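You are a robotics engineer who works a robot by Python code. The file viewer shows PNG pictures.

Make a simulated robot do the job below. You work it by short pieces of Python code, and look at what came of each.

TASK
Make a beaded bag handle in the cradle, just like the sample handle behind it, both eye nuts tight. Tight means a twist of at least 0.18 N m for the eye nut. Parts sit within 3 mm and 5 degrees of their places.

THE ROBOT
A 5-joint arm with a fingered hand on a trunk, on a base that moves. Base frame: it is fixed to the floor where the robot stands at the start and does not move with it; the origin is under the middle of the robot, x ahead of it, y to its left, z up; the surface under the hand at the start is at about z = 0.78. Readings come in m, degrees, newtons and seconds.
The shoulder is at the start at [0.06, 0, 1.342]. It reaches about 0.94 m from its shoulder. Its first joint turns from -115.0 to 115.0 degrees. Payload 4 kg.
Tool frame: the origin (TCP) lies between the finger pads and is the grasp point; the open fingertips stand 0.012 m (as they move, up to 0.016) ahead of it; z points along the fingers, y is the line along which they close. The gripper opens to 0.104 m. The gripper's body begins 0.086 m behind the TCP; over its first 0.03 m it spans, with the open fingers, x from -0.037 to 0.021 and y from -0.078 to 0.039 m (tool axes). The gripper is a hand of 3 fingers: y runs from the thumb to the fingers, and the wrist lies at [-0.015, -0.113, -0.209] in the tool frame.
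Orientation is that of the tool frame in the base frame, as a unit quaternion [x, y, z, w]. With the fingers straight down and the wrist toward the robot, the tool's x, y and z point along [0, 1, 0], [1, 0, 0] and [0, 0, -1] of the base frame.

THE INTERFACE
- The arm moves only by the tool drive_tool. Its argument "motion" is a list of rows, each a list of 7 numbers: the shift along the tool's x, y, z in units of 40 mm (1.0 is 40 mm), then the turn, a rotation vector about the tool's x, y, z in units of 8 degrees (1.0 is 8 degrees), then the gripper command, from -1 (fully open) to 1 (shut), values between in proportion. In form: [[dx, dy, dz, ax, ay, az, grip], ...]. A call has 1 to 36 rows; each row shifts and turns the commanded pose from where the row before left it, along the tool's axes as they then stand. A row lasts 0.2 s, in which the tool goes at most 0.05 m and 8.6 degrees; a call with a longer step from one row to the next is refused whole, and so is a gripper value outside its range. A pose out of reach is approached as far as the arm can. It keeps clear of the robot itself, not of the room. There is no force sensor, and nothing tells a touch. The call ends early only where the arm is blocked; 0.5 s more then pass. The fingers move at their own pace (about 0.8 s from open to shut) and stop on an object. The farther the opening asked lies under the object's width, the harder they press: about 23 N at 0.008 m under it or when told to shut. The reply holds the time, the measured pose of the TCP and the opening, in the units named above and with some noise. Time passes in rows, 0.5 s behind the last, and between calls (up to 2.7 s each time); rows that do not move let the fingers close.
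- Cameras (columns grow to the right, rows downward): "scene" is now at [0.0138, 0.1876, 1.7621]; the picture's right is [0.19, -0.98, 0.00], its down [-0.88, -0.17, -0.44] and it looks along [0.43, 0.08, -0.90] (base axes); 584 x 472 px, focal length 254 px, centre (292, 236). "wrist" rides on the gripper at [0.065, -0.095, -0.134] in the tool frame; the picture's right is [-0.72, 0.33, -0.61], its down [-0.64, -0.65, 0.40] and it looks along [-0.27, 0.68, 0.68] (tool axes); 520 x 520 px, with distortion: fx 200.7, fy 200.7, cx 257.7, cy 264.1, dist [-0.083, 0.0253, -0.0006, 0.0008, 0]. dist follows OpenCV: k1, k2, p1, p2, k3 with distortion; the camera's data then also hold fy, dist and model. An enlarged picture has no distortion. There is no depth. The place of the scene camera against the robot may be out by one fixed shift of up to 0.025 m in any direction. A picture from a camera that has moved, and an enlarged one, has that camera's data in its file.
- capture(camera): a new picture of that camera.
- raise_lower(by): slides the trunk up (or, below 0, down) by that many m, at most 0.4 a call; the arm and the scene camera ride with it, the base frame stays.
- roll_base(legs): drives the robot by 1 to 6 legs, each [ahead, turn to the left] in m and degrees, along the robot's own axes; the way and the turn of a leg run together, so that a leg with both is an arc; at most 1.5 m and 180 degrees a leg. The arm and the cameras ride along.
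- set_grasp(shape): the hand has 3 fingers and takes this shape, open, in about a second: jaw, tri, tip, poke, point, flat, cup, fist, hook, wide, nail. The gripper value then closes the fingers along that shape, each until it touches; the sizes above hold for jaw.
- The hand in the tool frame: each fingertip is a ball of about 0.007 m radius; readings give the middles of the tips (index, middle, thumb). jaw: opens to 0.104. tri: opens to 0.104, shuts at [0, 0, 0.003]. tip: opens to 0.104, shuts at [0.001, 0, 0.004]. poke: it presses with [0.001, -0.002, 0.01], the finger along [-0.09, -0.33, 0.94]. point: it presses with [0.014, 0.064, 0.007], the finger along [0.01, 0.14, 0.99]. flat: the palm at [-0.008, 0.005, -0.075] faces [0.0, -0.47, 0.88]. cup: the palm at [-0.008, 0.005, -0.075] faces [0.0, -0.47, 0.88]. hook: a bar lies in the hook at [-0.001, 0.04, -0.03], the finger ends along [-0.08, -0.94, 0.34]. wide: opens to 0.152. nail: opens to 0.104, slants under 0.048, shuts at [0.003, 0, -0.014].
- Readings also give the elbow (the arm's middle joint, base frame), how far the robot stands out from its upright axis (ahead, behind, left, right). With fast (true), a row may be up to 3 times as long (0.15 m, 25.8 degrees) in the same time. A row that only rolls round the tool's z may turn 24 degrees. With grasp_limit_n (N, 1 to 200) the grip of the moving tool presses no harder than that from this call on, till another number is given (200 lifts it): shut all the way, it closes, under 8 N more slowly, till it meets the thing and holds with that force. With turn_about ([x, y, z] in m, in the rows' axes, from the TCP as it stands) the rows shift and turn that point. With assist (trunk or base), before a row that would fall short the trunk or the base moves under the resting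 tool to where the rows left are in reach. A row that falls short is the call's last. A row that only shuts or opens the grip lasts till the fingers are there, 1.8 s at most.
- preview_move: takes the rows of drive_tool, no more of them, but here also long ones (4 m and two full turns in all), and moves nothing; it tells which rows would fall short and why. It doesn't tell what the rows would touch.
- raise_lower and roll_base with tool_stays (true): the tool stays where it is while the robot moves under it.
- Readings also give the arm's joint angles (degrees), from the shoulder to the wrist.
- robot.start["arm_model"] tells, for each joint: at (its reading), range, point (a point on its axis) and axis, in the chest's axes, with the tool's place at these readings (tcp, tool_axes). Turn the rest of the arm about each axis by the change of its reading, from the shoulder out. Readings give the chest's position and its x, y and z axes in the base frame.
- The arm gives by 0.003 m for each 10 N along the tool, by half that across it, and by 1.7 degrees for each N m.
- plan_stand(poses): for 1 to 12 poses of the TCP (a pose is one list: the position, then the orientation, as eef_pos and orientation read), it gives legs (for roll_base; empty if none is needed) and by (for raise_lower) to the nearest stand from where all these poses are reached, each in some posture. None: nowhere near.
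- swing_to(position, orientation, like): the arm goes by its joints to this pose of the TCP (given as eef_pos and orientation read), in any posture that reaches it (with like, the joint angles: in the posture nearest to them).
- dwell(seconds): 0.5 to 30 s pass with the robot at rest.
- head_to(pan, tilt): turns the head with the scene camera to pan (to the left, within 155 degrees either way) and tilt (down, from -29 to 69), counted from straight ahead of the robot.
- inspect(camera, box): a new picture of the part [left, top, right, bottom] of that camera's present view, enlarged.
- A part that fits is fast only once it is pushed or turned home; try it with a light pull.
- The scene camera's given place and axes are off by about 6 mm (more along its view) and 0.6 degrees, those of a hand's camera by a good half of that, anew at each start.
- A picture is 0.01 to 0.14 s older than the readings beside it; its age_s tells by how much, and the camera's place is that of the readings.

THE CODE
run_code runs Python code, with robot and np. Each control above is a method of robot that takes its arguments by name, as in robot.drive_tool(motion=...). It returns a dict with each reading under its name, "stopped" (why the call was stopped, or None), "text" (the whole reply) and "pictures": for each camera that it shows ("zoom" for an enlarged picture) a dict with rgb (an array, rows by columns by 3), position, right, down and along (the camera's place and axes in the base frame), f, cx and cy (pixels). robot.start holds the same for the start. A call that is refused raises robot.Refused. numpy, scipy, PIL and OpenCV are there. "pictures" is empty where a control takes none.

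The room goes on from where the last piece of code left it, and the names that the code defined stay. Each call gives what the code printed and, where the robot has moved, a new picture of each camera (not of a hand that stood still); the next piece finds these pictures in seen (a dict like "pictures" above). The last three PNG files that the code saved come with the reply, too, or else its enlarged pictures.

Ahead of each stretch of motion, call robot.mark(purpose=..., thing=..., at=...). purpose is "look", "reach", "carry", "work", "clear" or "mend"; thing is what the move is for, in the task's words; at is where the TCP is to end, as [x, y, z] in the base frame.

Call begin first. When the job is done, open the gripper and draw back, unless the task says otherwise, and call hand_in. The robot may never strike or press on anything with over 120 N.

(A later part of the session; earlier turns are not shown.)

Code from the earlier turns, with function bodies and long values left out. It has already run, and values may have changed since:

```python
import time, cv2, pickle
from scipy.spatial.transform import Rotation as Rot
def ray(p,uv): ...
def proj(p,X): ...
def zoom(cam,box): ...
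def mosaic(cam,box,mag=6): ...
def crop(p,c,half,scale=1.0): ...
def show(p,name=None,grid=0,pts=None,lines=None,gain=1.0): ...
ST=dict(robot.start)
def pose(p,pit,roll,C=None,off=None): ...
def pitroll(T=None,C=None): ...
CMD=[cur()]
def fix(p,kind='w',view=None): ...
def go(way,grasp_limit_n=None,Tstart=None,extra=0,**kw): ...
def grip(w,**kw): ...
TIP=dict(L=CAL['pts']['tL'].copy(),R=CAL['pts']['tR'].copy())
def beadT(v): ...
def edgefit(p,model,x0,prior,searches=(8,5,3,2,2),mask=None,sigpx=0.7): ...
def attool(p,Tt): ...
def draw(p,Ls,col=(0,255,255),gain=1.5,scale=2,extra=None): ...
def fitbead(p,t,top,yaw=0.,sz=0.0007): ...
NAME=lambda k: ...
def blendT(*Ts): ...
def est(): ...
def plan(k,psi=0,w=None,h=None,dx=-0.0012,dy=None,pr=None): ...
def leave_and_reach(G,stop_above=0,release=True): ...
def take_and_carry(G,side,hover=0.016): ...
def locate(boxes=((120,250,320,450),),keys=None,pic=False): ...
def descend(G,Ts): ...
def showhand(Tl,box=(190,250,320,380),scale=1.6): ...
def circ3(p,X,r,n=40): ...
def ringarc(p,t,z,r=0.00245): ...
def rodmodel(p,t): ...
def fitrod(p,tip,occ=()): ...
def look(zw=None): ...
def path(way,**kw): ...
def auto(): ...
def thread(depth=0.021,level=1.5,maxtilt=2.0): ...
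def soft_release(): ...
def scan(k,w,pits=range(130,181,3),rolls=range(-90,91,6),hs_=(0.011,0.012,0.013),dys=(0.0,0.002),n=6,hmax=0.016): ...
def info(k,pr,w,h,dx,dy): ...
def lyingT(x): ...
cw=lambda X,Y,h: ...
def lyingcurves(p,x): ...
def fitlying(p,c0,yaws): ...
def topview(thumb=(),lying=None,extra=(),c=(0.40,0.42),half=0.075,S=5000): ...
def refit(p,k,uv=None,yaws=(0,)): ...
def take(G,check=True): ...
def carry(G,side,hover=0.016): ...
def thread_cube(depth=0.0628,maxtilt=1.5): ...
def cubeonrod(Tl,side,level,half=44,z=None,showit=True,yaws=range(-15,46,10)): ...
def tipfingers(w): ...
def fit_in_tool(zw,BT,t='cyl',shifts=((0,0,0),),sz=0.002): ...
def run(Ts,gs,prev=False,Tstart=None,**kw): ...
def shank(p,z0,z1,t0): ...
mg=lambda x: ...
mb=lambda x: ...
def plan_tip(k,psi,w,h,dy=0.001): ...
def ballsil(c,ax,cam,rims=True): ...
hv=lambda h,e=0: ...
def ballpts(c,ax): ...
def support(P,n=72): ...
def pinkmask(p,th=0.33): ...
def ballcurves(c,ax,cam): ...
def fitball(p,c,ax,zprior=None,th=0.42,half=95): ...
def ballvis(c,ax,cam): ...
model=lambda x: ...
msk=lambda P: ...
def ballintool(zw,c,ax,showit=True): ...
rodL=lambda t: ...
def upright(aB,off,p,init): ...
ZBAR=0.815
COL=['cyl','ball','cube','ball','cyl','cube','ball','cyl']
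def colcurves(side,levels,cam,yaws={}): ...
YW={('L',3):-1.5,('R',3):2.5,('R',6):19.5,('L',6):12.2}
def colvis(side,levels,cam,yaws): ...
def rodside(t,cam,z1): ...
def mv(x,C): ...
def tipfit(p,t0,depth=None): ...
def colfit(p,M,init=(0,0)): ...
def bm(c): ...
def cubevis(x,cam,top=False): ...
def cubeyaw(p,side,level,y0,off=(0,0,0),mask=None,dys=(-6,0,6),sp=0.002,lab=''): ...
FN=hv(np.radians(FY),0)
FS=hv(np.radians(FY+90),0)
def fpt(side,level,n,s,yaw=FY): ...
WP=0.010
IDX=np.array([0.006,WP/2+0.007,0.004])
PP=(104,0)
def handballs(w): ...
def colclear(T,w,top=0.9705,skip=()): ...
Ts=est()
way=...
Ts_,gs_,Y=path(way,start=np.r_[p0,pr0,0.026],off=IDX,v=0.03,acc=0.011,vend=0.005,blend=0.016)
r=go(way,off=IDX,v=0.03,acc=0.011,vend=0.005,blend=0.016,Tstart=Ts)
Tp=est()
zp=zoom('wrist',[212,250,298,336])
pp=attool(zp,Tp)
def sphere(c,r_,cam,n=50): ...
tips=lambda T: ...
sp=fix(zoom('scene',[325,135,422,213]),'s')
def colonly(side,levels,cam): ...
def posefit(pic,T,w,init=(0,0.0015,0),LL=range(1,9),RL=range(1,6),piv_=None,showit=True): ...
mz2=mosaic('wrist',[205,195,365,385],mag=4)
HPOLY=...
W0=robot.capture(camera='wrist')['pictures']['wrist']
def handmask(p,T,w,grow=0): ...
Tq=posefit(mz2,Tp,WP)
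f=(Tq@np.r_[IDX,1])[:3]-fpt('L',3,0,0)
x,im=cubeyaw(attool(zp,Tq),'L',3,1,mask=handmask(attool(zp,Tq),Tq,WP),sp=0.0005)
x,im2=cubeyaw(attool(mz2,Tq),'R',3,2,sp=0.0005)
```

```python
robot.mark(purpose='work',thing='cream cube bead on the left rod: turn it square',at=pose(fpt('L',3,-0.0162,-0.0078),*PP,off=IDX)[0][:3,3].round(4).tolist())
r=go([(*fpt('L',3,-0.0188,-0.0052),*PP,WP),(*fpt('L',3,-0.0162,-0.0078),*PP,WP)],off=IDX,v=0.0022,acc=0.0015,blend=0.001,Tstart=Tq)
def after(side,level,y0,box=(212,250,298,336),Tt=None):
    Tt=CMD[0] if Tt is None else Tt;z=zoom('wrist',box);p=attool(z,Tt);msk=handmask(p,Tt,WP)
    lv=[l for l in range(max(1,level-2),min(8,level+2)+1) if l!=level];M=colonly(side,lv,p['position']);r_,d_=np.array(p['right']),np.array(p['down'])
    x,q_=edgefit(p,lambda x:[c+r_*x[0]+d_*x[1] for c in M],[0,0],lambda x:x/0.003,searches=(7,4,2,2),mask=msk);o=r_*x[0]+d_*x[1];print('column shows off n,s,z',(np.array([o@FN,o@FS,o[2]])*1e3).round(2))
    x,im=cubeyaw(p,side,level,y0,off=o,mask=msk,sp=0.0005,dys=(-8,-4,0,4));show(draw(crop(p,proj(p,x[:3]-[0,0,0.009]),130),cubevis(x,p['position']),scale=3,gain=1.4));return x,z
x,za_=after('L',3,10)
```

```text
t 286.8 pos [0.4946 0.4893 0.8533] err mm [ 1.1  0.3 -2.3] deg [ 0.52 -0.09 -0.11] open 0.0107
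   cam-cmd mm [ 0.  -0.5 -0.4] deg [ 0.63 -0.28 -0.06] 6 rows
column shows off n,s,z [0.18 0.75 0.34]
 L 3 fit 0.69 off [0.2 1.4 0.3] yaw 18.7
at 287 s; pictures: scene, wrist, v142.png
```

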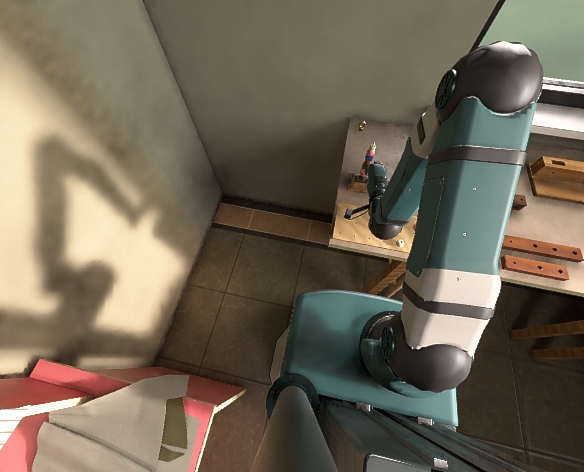

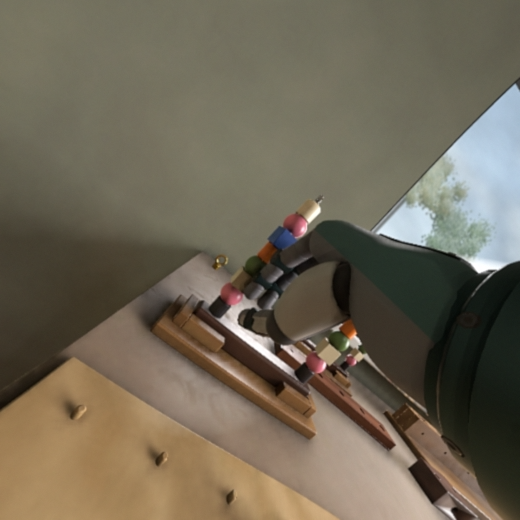

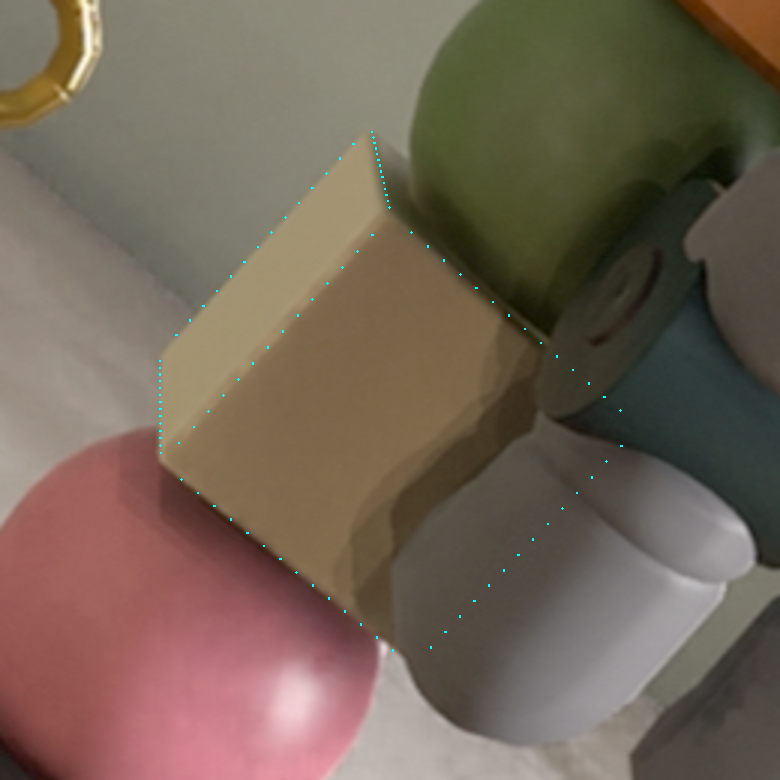

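```python
mz3=mosaic('wrist',[200,190,365,385],mag=4);Tq2=posefit(mz3,CMD[0],WP,init=(0,0,0),showit=False)
f=(Tq2@np.r_[IDX,1])[:3]-fpt('L',3,0,0);print('index from rod n,s,z',np.array([f@FN,f@FS,f[2]])*1e3,ST['fingertips'])
p=attool(mz3,Tq2);msk=handmask(p,Tq2,WP);sp2=fix(zoom('scene',[325,135,422,213]),'s')
ims=[cubeyaw(attool(za_,Tq2),'L',3,18,mask=handmask(attool(za_,Tq2),Tq2,WP),sp=0.0005)[1],cubeyaw(p,'L',6,30,mask=msk,sp=0.0005)[1],cubeyaw(sp2,'L',6,30,sp=0.001)[1],cubeyaw(p,'R',3,2,mask=msk,sp=0.0005)[1]];show(np.hstack(ims),'a')
show(np.hstack([draw(crop(sp,(250,170),(90,150)),[],scale=3),draw(crop(sp2,(250,170),(90,150)),[],scale=3)]),'b')
```

```text
n,s,z mm [0.98 0.34 0.28] [-0.51 -0.04 -0.82] 0.69
  n,s,z mm [0.96 0.34 0.29] [-0.51 -0.04 -0.82] 0.69
  n,s,z mm [0.99 0.33 0.29] [-0.51 -0.04 -0.82] 0.7
index from rod n,s,z [-17.0693  -8.3742  -0.3886] [[0.0058, 0.0118, 0.0047], [-0.0108, 0.0123, 0.0038], [-0.0004, -0.0128, 0.003]]
 L 3 fit 0.8 off [ 0.   0.8 -0.2] yaw 19.6
 L 6 fit 0.63 off [-0.2 -0.3 -0.2] yaw 27.0
 L 6 fit 0.93 off [ 0.5 -0.7  0.5] yaw 25.5
 R 3 fit 0.8 off [-0.1  0.3  0.2] yaw 3.4
at 287 s; pictures: a.png, b.png
```

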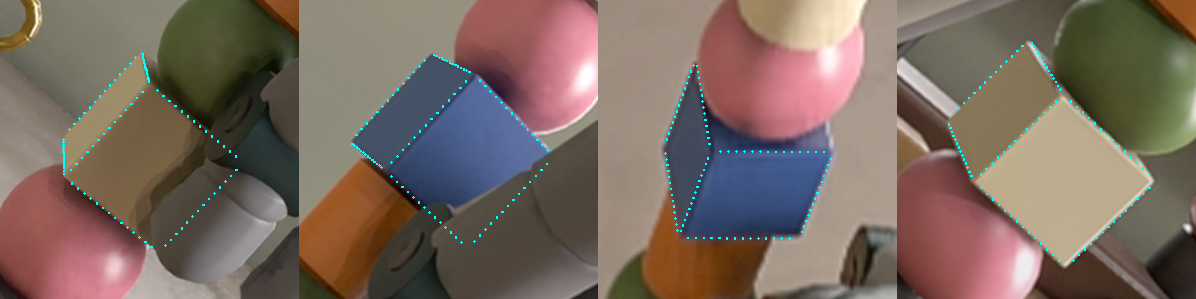

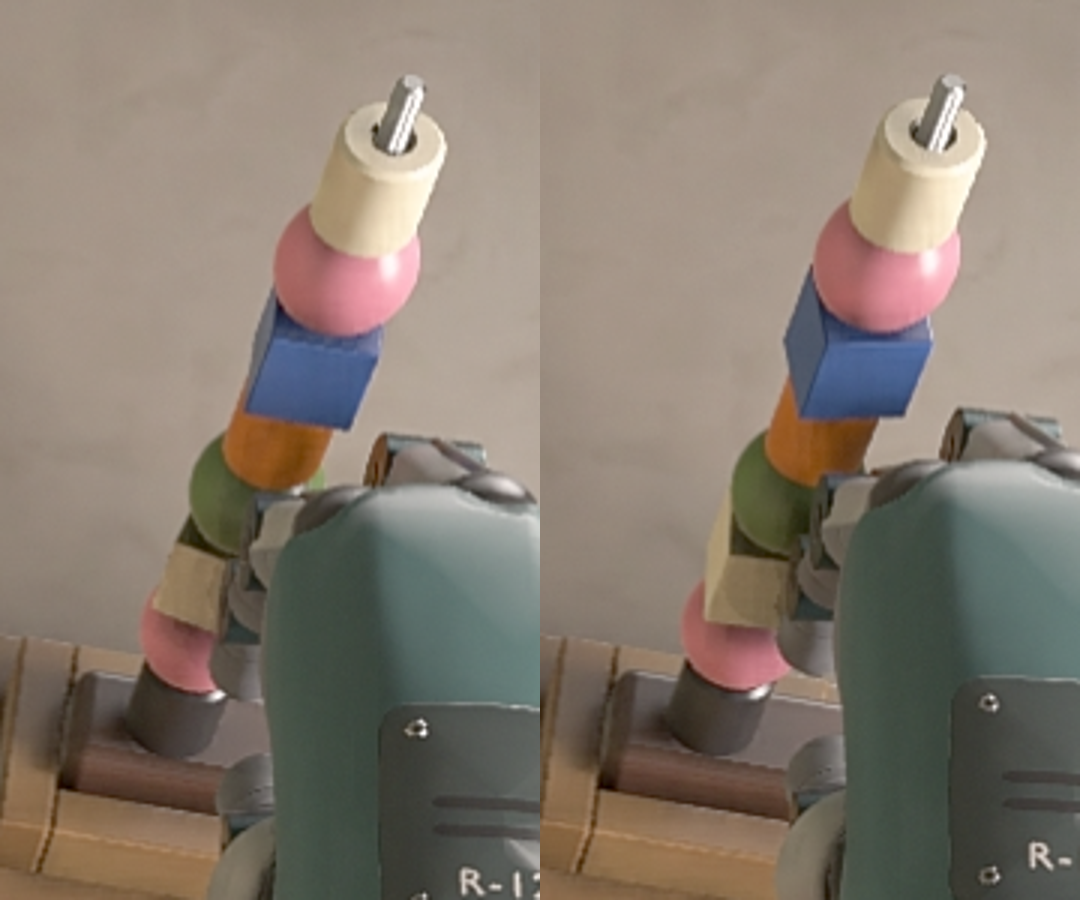

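```python
YW[('L',3)]=19.2;YW[('L',6)]=26
Tc=CMD[0].copy();Tc[:3,3]+=-FS*0.0006
dzz=np.array([0,0,-0.0015])
r=go([(*fpt('L',3,-0.0175,-0.011),*PP,WP),(*(fpt('L',3,-0.0155,-0.0175)+dzz),*PP,WP),(*(fpt('L',3,-0.0105,-0.0188)+dzz),*PP,WP),(*(fpt('L',3,-0.008,-0.0178)+dzz),*PP,WP)],off=IDX,v=0.004,acc=0.002,vend=0.001,blend=0.002,Tstart=Tc)
x,za_=after('L',3,19,box=(205,240,291,326))
```

```text
t 288.8 pos [0.5033 0.4816 0.8509] err mm [-0.4  0.2 -3.2] deg [ 0.5  -0.15 -0.09] open 0.0107
   cam-cmd mm [ 0.4 -0.4 -1.3] deg [ 0.66 -0.23 -0.07] 8 rows
column shows off n,s,z [0.25 0.9  0.52]
 L 3 fit 0.87 off [0.1 2.  0.5] yaw 16.9
at 289 s; pictures: scene, wrist, v145.png
```

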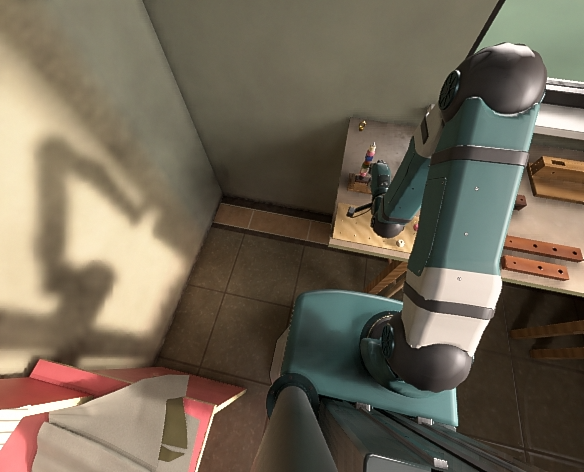

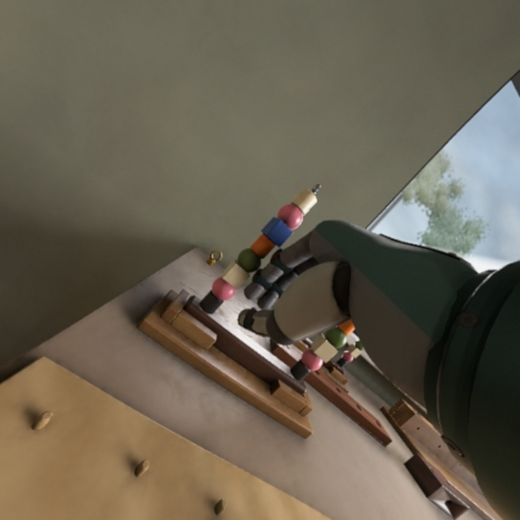

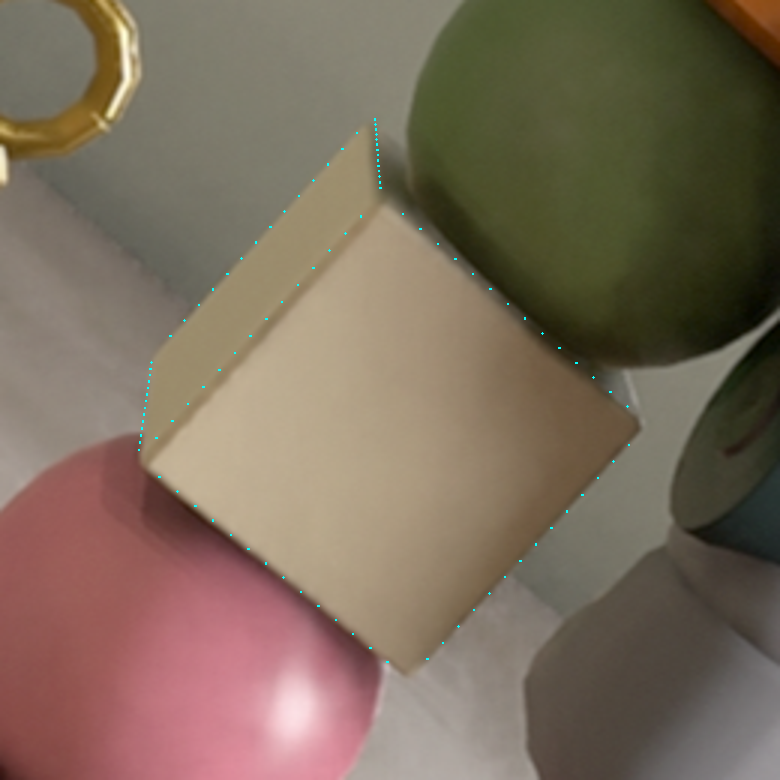

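```python
def finecube(z,T,side,level,y0,o=(0,0,0),masked=True):
    p=attool(z,T);msk=handmask(p,T,WP) if masked else None;best=None
    for dy in(-6,-3,0,3,6):
        base=np.r_[TIP[side][:2],ZBAR+0.018*level]+o;x0=np.r_[base,0,0,np.radians(y0+dy)];cubevis.vis=None;cubevis(x0,p['position']);cubevis.vis=cubevis.last
        dv=base-p['position'];dv/=np.linalg.norm(dv)
        x,q_=edgefit(p,lambda x:cubevis(x,p['position']),x0,lambda x:np.r_[(x[:3]-base)/0.003,(x[:3]-base)@dv/0.0015,x[3:5]/0.006,(x[5]-x0[5])/0.5],searches=(5,3,2,1.5),mask=msk)
        if best is None or q_>best[1]: best=(x,q_)
    cubevis.vis=None;x,q_=best;d=x[:3]-np.r_[TIP[side][:2],ZBAR+0.018*level];print(side,level,'fit',round(q_,2),'n,s,z',(np.array([d@FN,d@FS,d[2]])*1e3).round(1),'yaw',np.degrees(x[5]).round(1))
    return x,draw(crop(p,proj(p,x[:3]-[0,0,0.009]),130),cubevis(x,p['position']),extra=[sphere((T@np.r_[IDX,1])[:3],0.007,p['position'])],scale=2.5,gain=1.4)
Tc=CMD[0].copy()
x,im=finecube(za_,Tc,'L',3,19,o=FS*0.002+[0,0,0.0005]);zb_=zoom('wrist',(235,188,321,274));x6,im2=finecube(zb_,Tc,'L',6,26,o=FS*0.001+[0,0,0.0005]);show(np.hstack([im,im2]),'a')
sp3=fix(zoom('scene',[325,135,422,213]),'s');show(np.hstack([cubeyaw(sp3,'L',3,19,sp=0.001)[1],cubeyaw(sp3,'L',6,26,sp=0.001)[1]]),'b')
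```

```text
L 3 fit 0.88 n,s,z [ 3.9  1.4 -0.5] yaw 19.0
L 6 fit 0.6 n,s,z [1.9 0.8 0. ] yaw 28.5
 L 3 fit 0.96 off [0.6 0.4 0.3] yaw 17.9
 L 6 fit 0.91 off [ 0.2 -0.7  0. ] yaw 25.5
at 289 s; pictures: a.png, b.png
```

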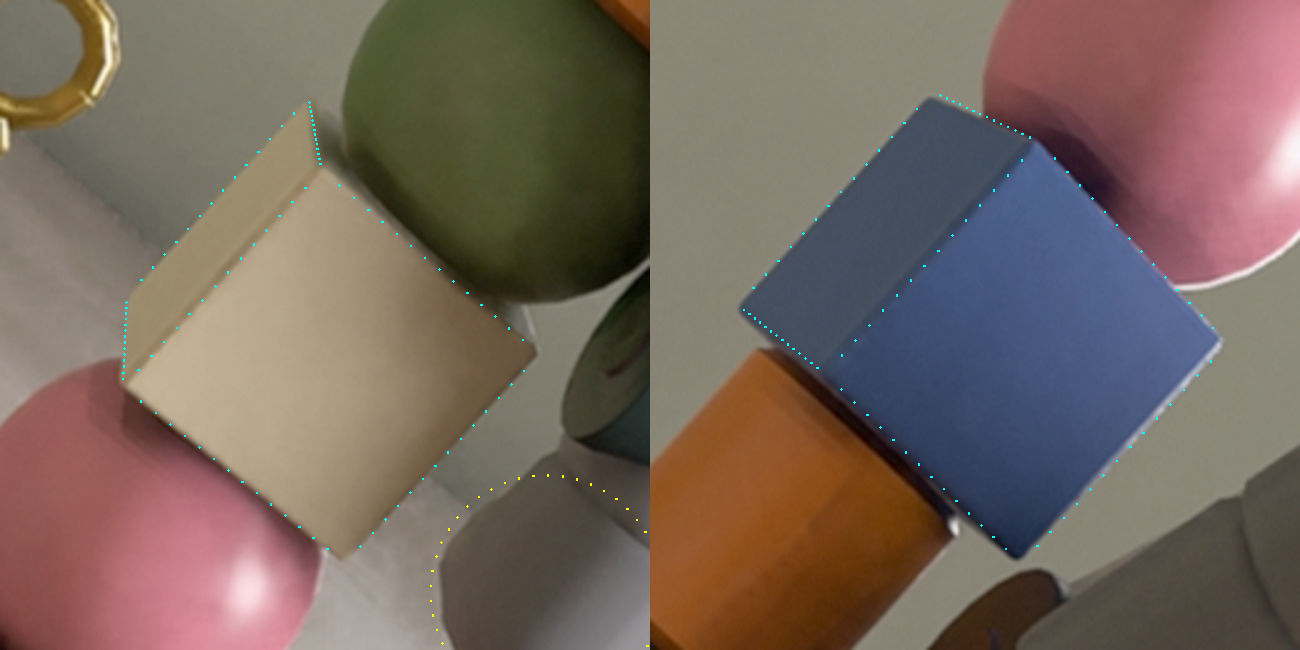

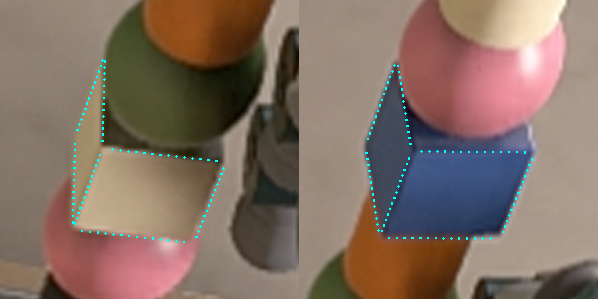

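```python
dzz=np.array([0,0,-0.001])
r=go([(*(fpt('L',3,-0.0074,-0.0156)+dzz),*PP,WP),(*(fpt('L',3,-0.0084,-0.0145)+dzz),*PP,WP)],off=IDX,v=0.0012,acc=0.001,vend=0.0004,blend=0.0005,Tstart=Tc)
Tc=CMD[0].copy();za_=zoom('wrist',(205,243,291,329));x,im=finecube(za_,Tc,'L',3,17,o=FS*0.002+[0,0,0.0005]);show(im,'a')
sp3=fix(zoom('scene',[325,135,422,213]),'s');show(np.hstack([cubeyaw(sp3,'L',3,16,sp=0.001)[1],cubeyaw(sp3,'L',6,24,sp=0.001)[1]]),'b')
```

```text
t 290.2 pos [0.502  0.4837 0.8525] err mm [-0.6 -0.8 -2.1] deg [ 0.56 -0.11 -0.18] open 0.0107
   cam-cmd mm [ 0.1 -0.7 -0.6] deg [ 0.7  -0.17 -0.06] 6 rows
L 3 fit 0.83 n,s,z [ 2.9  1.5 -0.5] yaw 18.5
 L 3 fit 0.95 off [0.7 0.4 0.5] yaw 17.6
 L 6 fit 0.97 off [ 0.4 -0.2  0.4] yaw 24.5
at 290 s; pictures: scene, wrist, a.png, b.png
```

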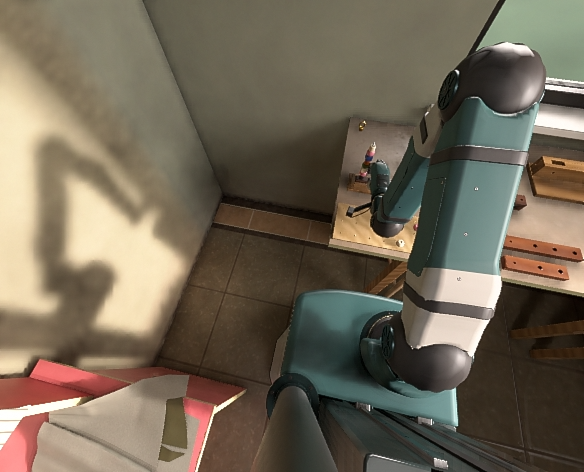

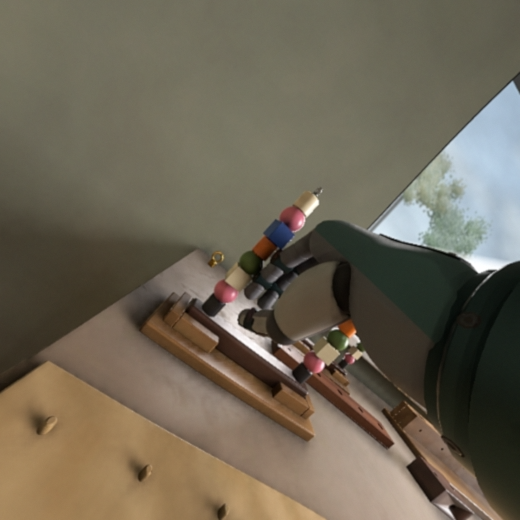

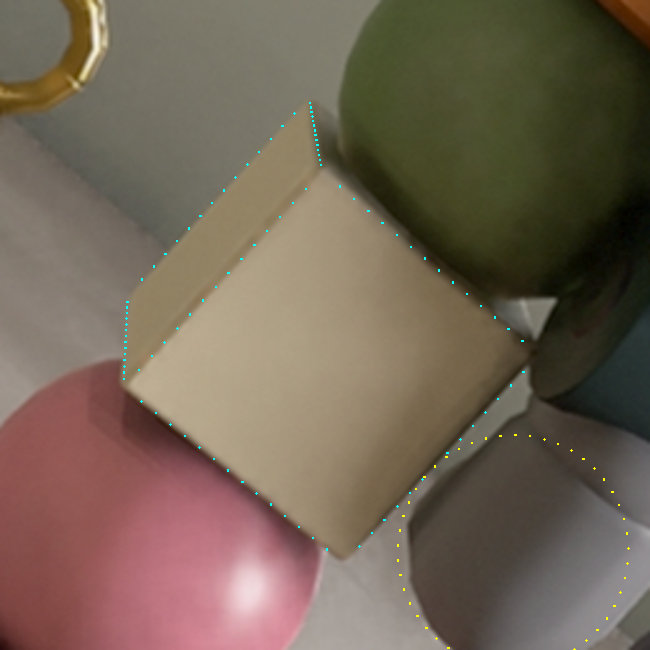

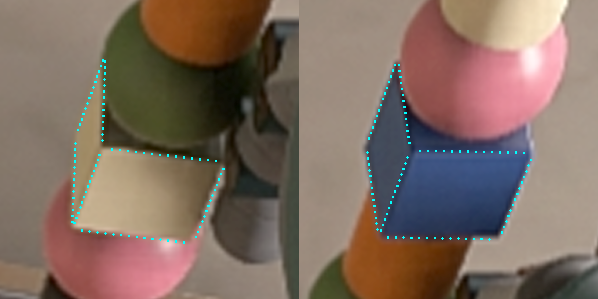

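```python
dzz=np.array([0,0,-0.0014])
r=go([(*(fpt('L',3,-0.0089,-0.0138)+dzz),*PP,WP)],off=IDX,v=0.0005,acc=0.0005,vend=0.0004,Tstart=Tc)
Tc=CMD[0].copy();za_=zoom('wrist',(205,243,291,329));x,im=finecube(za_,Tc,'L',3,15,o=FS*0.002+[0,0,0.0005]);show(im,'a')
sp3=fix(zoom('scene',[325,135,422,213]),'s');show(np.hstack([cubeyaw(sp3,'L',3,15,sp=0.001)[1],cubeyaw(sp3,'L',6,22,sp=0.001)[1]]),'b')
```

```text
t 291.1 pos [0.5012 0.4848 0.8522] err mm [-0.8 -0.2 -2. ] deg [ 0.43 -0.24 -0.05] open 0.0107
   cam-cmd mm [0.9 1.  0.1] deg [ 0.51 -0.29  0.04] 3 rows
L 3 fit 0.8 n,s,z [ 2.8  1.3 -0.6] yaw 14.1
 L 3 fit 0.84 off [0.8 0.5 0.5] yaw 12.4
 L 6 fit 0.95 off [ 0.4 -0.3  0.4] yaw 15.5
at 291 s; pictures: scene, wrist, a.png, b.png
```

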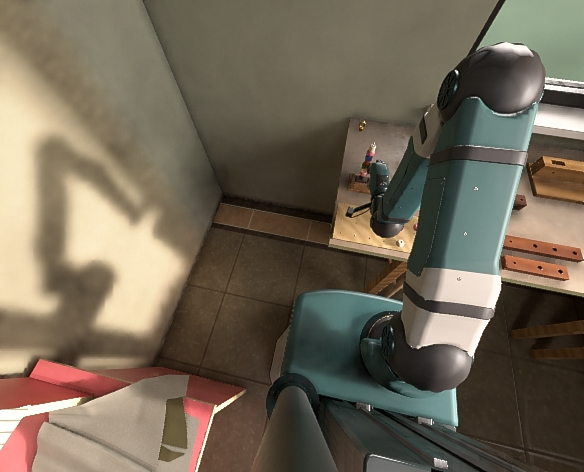

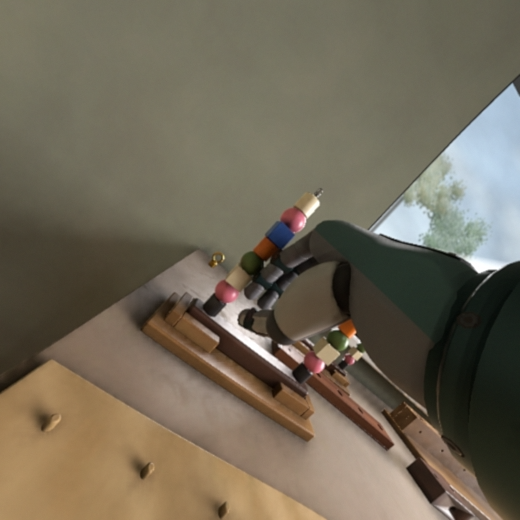

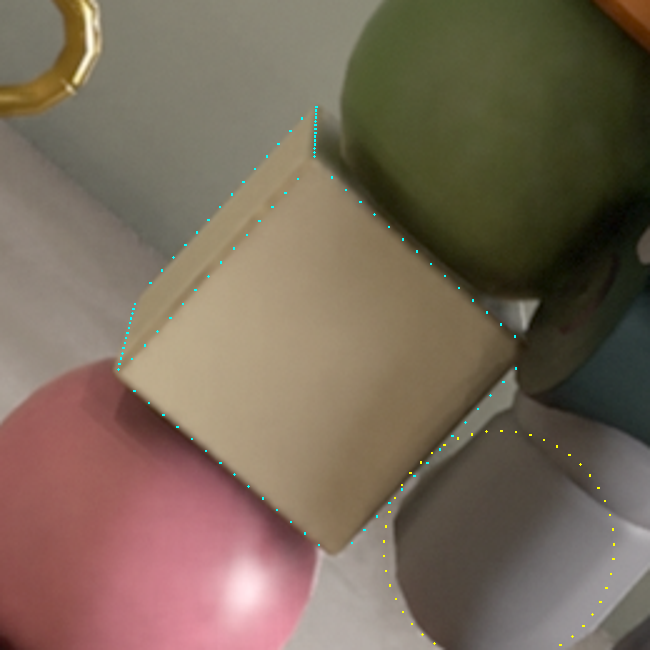

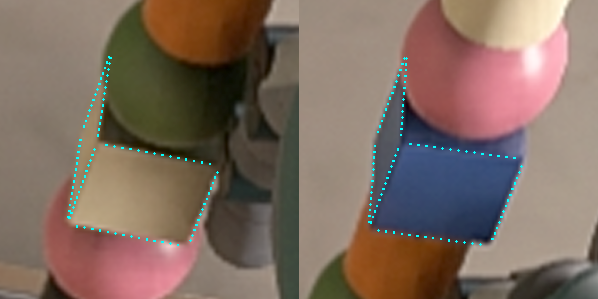

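```python
YW[('L',3)]=13.2;YW[('L',6)]=15.5;YW[('R',3)]=2.8;YW[('R',6)]=19.7
Tc2=Tc.copy();Tc2[:3,3]-=FS*0.0009
way=[(*(fpt('L',3,-0.0105,-0.020)+dzz),*PP,WP),(*fpt('L',3,-0.030,-0.045),*PP,WP),(*fpt('R',3,-0.031,0.02),*PP,WP),(*fpt('R',3,-0.0235,-0.002),*PP,WP)]
Ts_,gs_,Y=path(way,start=np.r_[(Tc2@np.r_[IDX,1])[:3],PP,WP],off=IDX,v=0.022,acc=0.006,vend=0.004,blend=0.008)
print(np.array([colclear(T,y[5])*1e3 for T,y in zip(Ts_,Y)]).round(1))
robot.mark(purpose='reach',thing='cream cube bead on the right rod',at=Ts_[-1][:3,3].round(4).tolist())
r=go(way,off=IDX,v=0.022,acc=0.006,vend=0.004,blend=0.008,Tstart=Tc2);Tc=CMD[0].copy()
mz4=mosaic('wrist',[125,110,335,325],mag=4);Tq=posefit(mz4,Tc,WP,init=(0,0,0),LL=range(1,9),RL=range(1,9),piv_=fpt('R',3,0,0))
f=(Tq@np.r_[IDX,1])[:3]-fpt('R',3,0,0);print('index from rod n,s,z',np.array([f@FN,f@FS,f[2]])*1e3,ST['fingertips'])
```

```text
[ 0.8  9.8 24.7 40.  23.9 15.  11.7  7.2  4.6  3.9]
t 293.6 pos [0.5105 0.3761 0.8547] err mm [-2.8  1.3 -0.9] deg [ 0.45 -0.28 -0.13] open 0.0107
   cam-cmd mm [-2.9  1.6 -1.3] deg [ 0.67 -0.24  0.05] 10 rows
  n,s,z mm [-0.07 -0.48  0.53] [-0.75  0.12  0.21] 0.41
  n,s,z mm [ 1.09 -0.58 -0.59] [-0.43  0.27 -0.32] 0.48
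  n,s,z mm [ 1.12 -0.58 -0.6 ] [-0.43  0.26 -0.31] 0.48
index from rod n,s,z [-24.5861  -1.5669   0.4282] [[0.0058, 0.0118, 0.0047], [-0.0108, 0.0123, 0.0038], [-0.0004, -0.0128, 0.003]]
at 294 s; pictures: scene, wrist, v152.png
```

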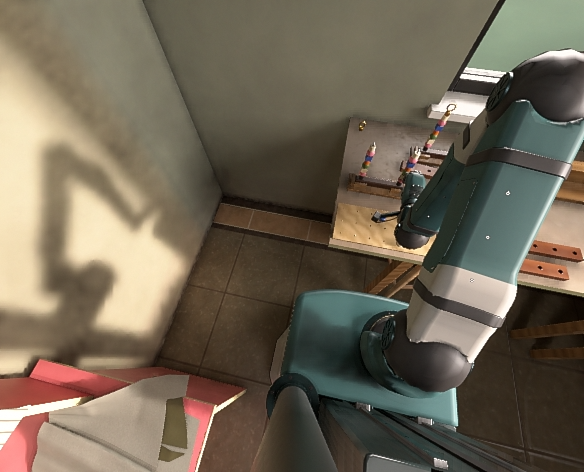

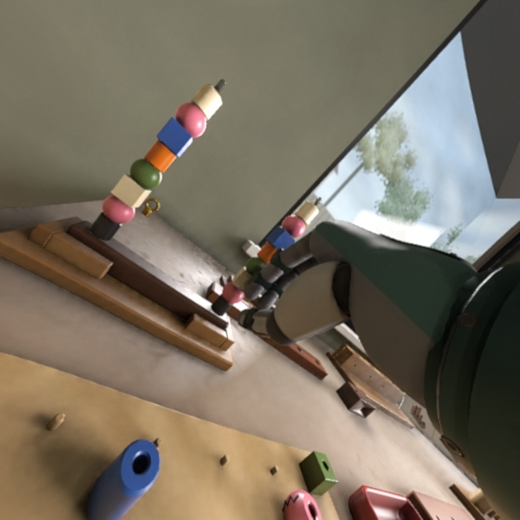

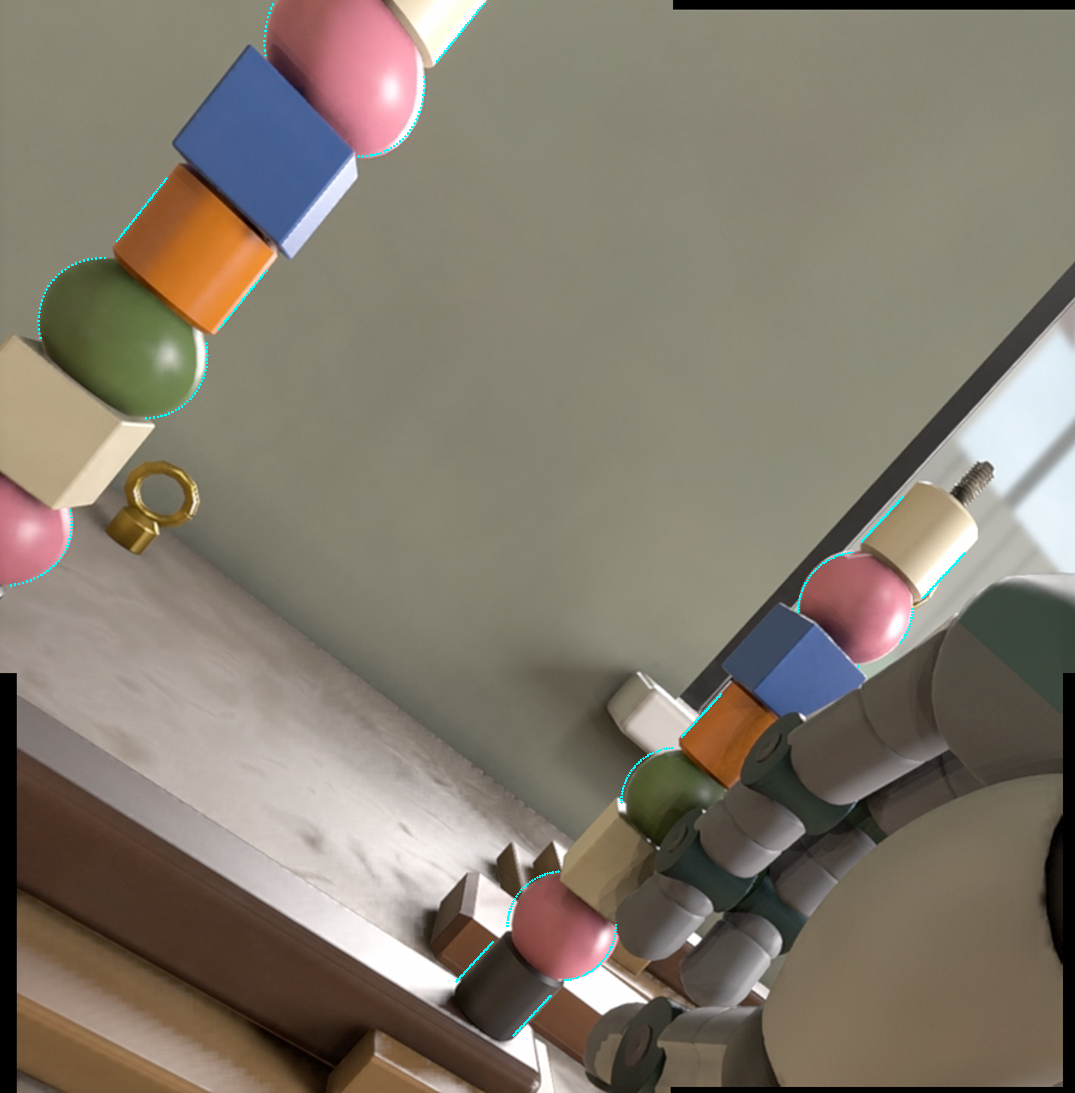

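```python
robot.mark(purpose='work',thing='cream cube bead on the right rod: turn it square',at=pose(fpt('R',3,-0.0172,-0.007),*PP,off=IDX)[0][:3,3].round(4).tolist())
r=go([(*fpt('R',3,-0.0195,-0.0048),*PP,WP),(*fpt('R',3,-0.0172,-0.0070),*PP,WP)],off=IDX,v=0.0022,acc=0.0015,vend=0.0005,blend=0.001,Tstart=Tq)
def checkR(y3,y6):
    global za_,sp3
    Tc=CMD[0].copy();za_=zoom('wrist',(205,243,291,329));x,im=finecube(za_,Tc,'R',3,y3);show(im,'a')
    sp3=fix(zoom('scene',[360,130,457,208]),'s');show(np.hstack([cubeyaw(sp3,'R',3,y3,sp=0.001)[1],cubeyaw(sp3,'R',6,y6,sp=0.001)[1]]),'b')
checkR(9,25)
```

```text
t 295.3 pos [0.5191 0.3723 0.8525] err mm [-1.5  0.7 -3.1] deg [ 0.28  0.17 -0.  ] open 0.0107
   cam-cmd mm [-0.4  1.8 -1.5] deg [0.26 0.08 0.05] 8 rows
R 3 fit 0.59 n,s,z [0.  0.2 0.7] yaw 10.2
 R 3 fit 0.88 off [0.1 0.2 0.1] yaw 9.7
 R 6 fit 0.96 off [ 0.2  0.4 -0. ] yaw 26.5
at 295 s; pictures: scene, wrist, a.png, b.png
```

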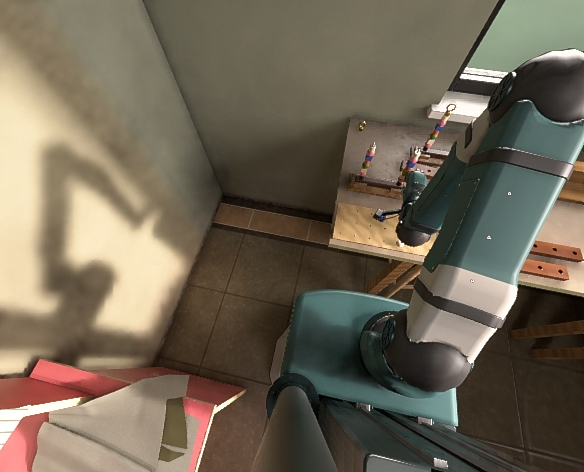

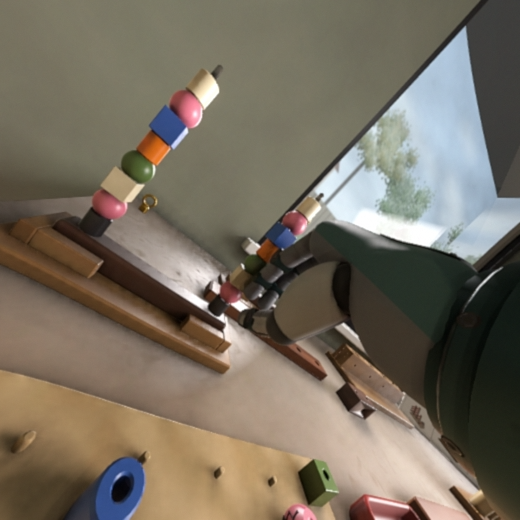

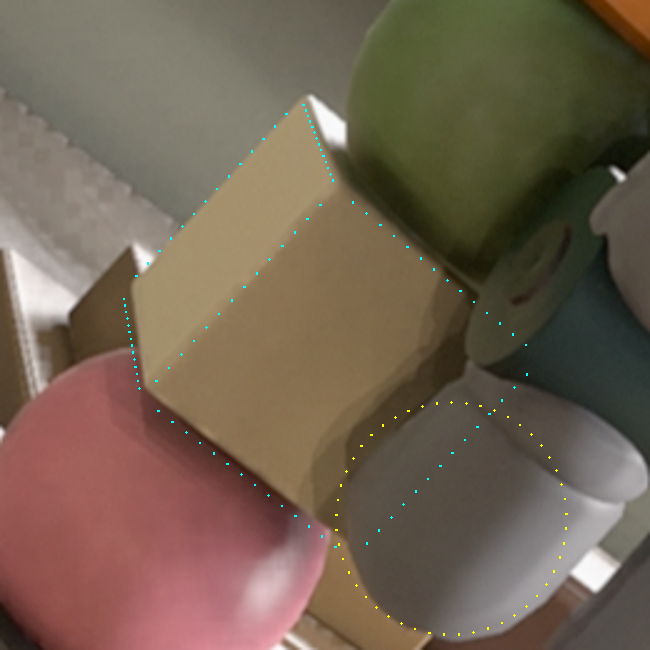

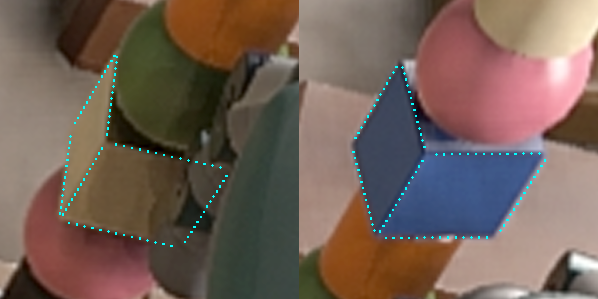

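```python
r=go([(*fpt('R',3,-0.01665,-0.0075),*PP,WP)],off=IDX,v=0.0004,acc=0.0005,vend=0.0004,Tstart=CMD[0].copy());checkR(13,30)
```

```text
t 296.0 pos [0.5192 0.3723 0.8525] err mm [-2.1  1.1 -3.1] deg [0.28 0.17 0.03] open 0.0107
   cam-cmd mm [-1.2  2.2 -1.4] deg [0.25 0.09 0.1 ] 3 rows
R 3 fit 0.45 n,s,z [-0.  -0.1 -0.4] yaw 10.2
 R 3 fit 0.83 off [0.1 0.3 0.1] yaw 9.8
 R 6 fit 0.95 off [ 0.2  0.5 -0. ] yaw 26.5
at 296 s; pictures: scene, wrist, a.png, b.png
```

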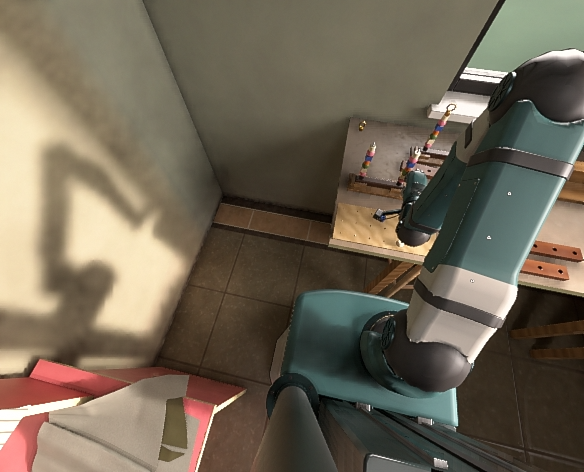

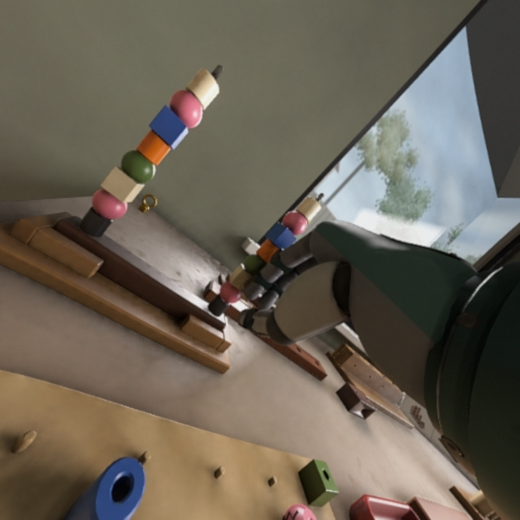

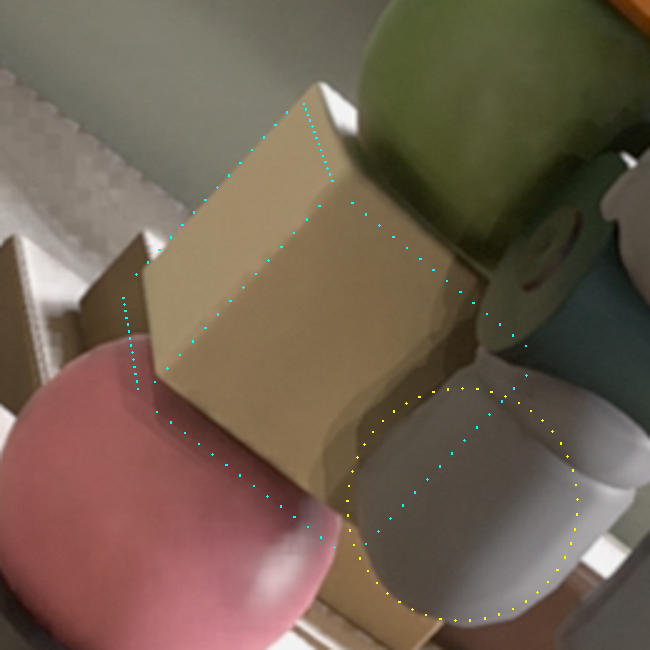

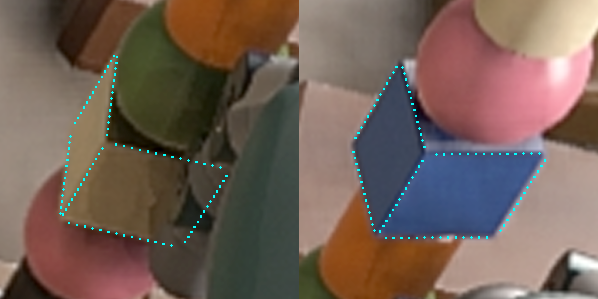

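```python
def nudge(dn,ds,dz=0,v=0.0006,pp_=None):
    Tc=CMD[0].copy();p=(Tc@np.r_[IDX,1])[:3]+FN*dn+FS*ds+[0,0,dz];e0=np.array(ST['eef_pos'])
    r=go([(*p,*(pitroll(Tc) if pp_ is None else pp_),WP)],off=IDX,v=v,acc=0.0006,vend=0.0005,Tstart=Tc);d=np.array(ST['eef_pos'])-e0;print('moved n,s,z',(np.array([d@FN,d@FS,d[2]])*1e3).round(1))
nudge(0.0008,-0.0006);checkR(13,30)
```

```text
t 296.8 pos [0.5194 0.3714 0.8522] err mm [-2.8  0.5 -3.4] deg [0.28 0.17 0.09] open 0.0107
   cam-cmd mm [-1.3  1.5 -1.9] deg [0.23 0.06 0.11] 3 rows
moved n,s,z [-0.  -0.9 -0.3]
R 3 fit 0.44 n,s,z [0.  0.1 0. ] yaw 14.5
 R 3 fit 0.87 off [0.5 0.5 0.5] yaw 13.6
 R 6 fit 0.95 off [0.8 0.8 0.6] yaw 30.4
at 297 s; pictures: scene, wrist, a.png, b.png
```

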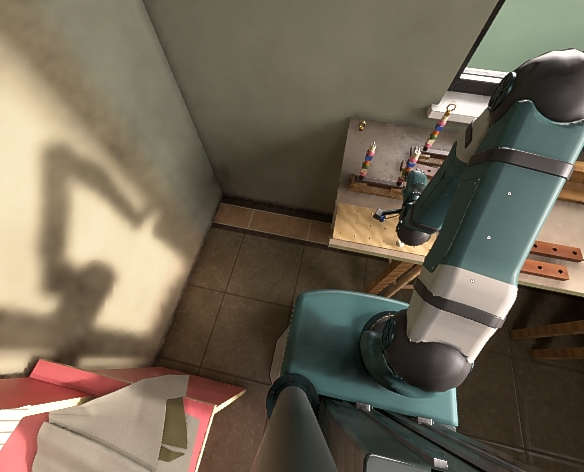

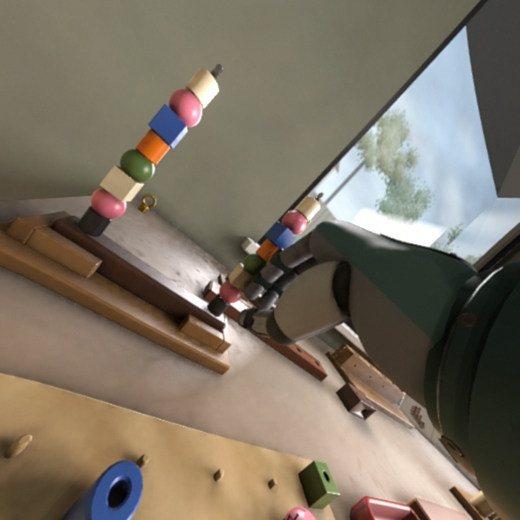

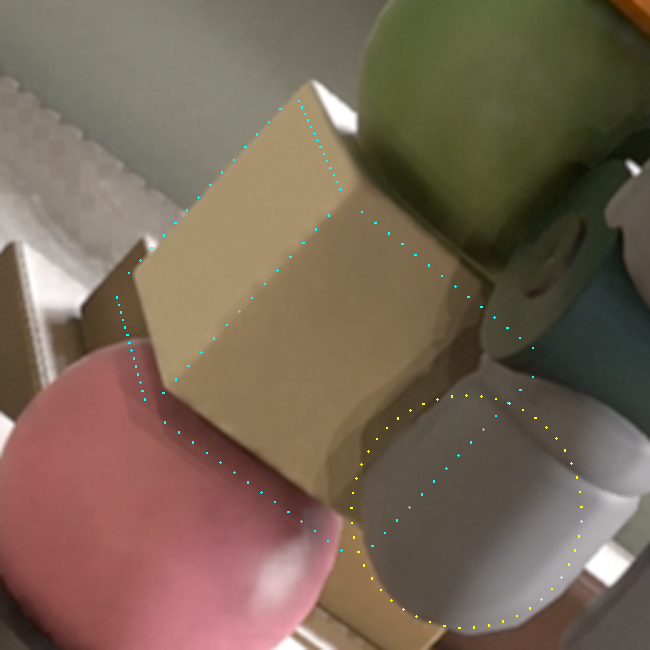

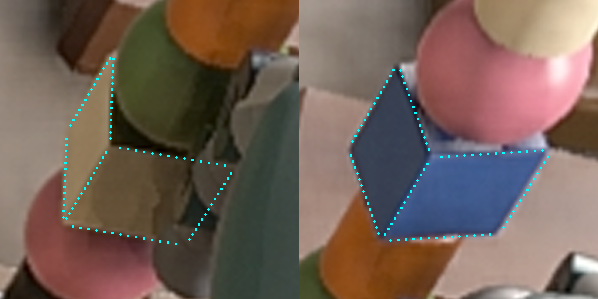

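```python
YW[('R',3)]=14;YW[('R',6)]=30.4
Tc=CMD[0].copy();Tc[:3,3]+=-FN*0.0012+FS*0.0002+[0,0,-0.001];P6=(92,15);dzz=np.array([0,0,-0.0025])
way=[(*fpt('R',3,-0.024,-0.012),*PP,WP),(*(fpt('R',5,-0.022,-0.021)),96,10,WP),(*(fpt('R',6,-0.013,-0.0235)+dzz),*P6,WP),(*(fpt('R',6,-0.003,-0.0215)+dzz),*P6,WP)]
Ts_,gs_,Y=path(way,start=np.r_[(Tc@np.r_[IDX,1])[:3],PP,WP],off=IDX,v=0.014,w=4,acc=0.005,vend=0.002,blend=0.005)
print(np.array([colclear(T,y[5])*1e3 for T,y in zip(Ts_,Y)]).round(1))
robot.mark(purpose='reach',thing='blue cube bead on the right rod',at=Ts_[-1][:3,3].round(4).tolist())
r=go(way,off=IDX,v=0.014,w=4,acc=0.005,vend=0.002,blend=0.005,Tstart=Tc);Tc=CMD[0].copy()
mz4=mosaic('wrist',[60,130,290,350],mag=4);Tq=posefit(mz4,Tc,WP,init=(0,0,0),LL=range(1,9),RL=range(1,9),piv_=fpt('R',6,0,0))
f=(Tq@np.r_[IDX,1])[:3]-fpt('R',6,0,0);print('index from rod n,s,z',np.array([f@FN,f@FS,f[2]])*1e3)
za_=zoom('wrist',(205,243,291,329));x,im=finecube(za_,Tq,'R',6,30);show(im,'a')
```

```text
[ 1.8  7.   8.3 10.7 14.   9.8  7.9  6.3  3.8  2.4  2. ]
t 299.3 pos [0.5393 0.3648 0.9021] err mm [ 0.6  1.3 -1.3] deg [0.02 0.11 0.03] open 0.0107
   cam-cmd mm [-0.7  1.2 -1.8] deg [0.02 0.17 0.03] 11 rows
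  n,s,z mm [-0.93 -0.07 -0.22] [-0.21 -0.12  0.4 ] 0.35
  n,s,z mm [ 0.29 -0.55 -0.55] [-0.09  0.03  0.41] 0.42
  n,s,z mm [ 0.18 -0.49 -0.48] [-0.05  0.32  0.16] 0.42
index from rod n,s,z [ -3.23   -20.9974  -2.0268]
R 6 fit 0.94 n,s,z [ 0.6  0.1 -0.1] yaw 32.8
at 299 s; pictures: scene, wrist, v159.png, a.png
```

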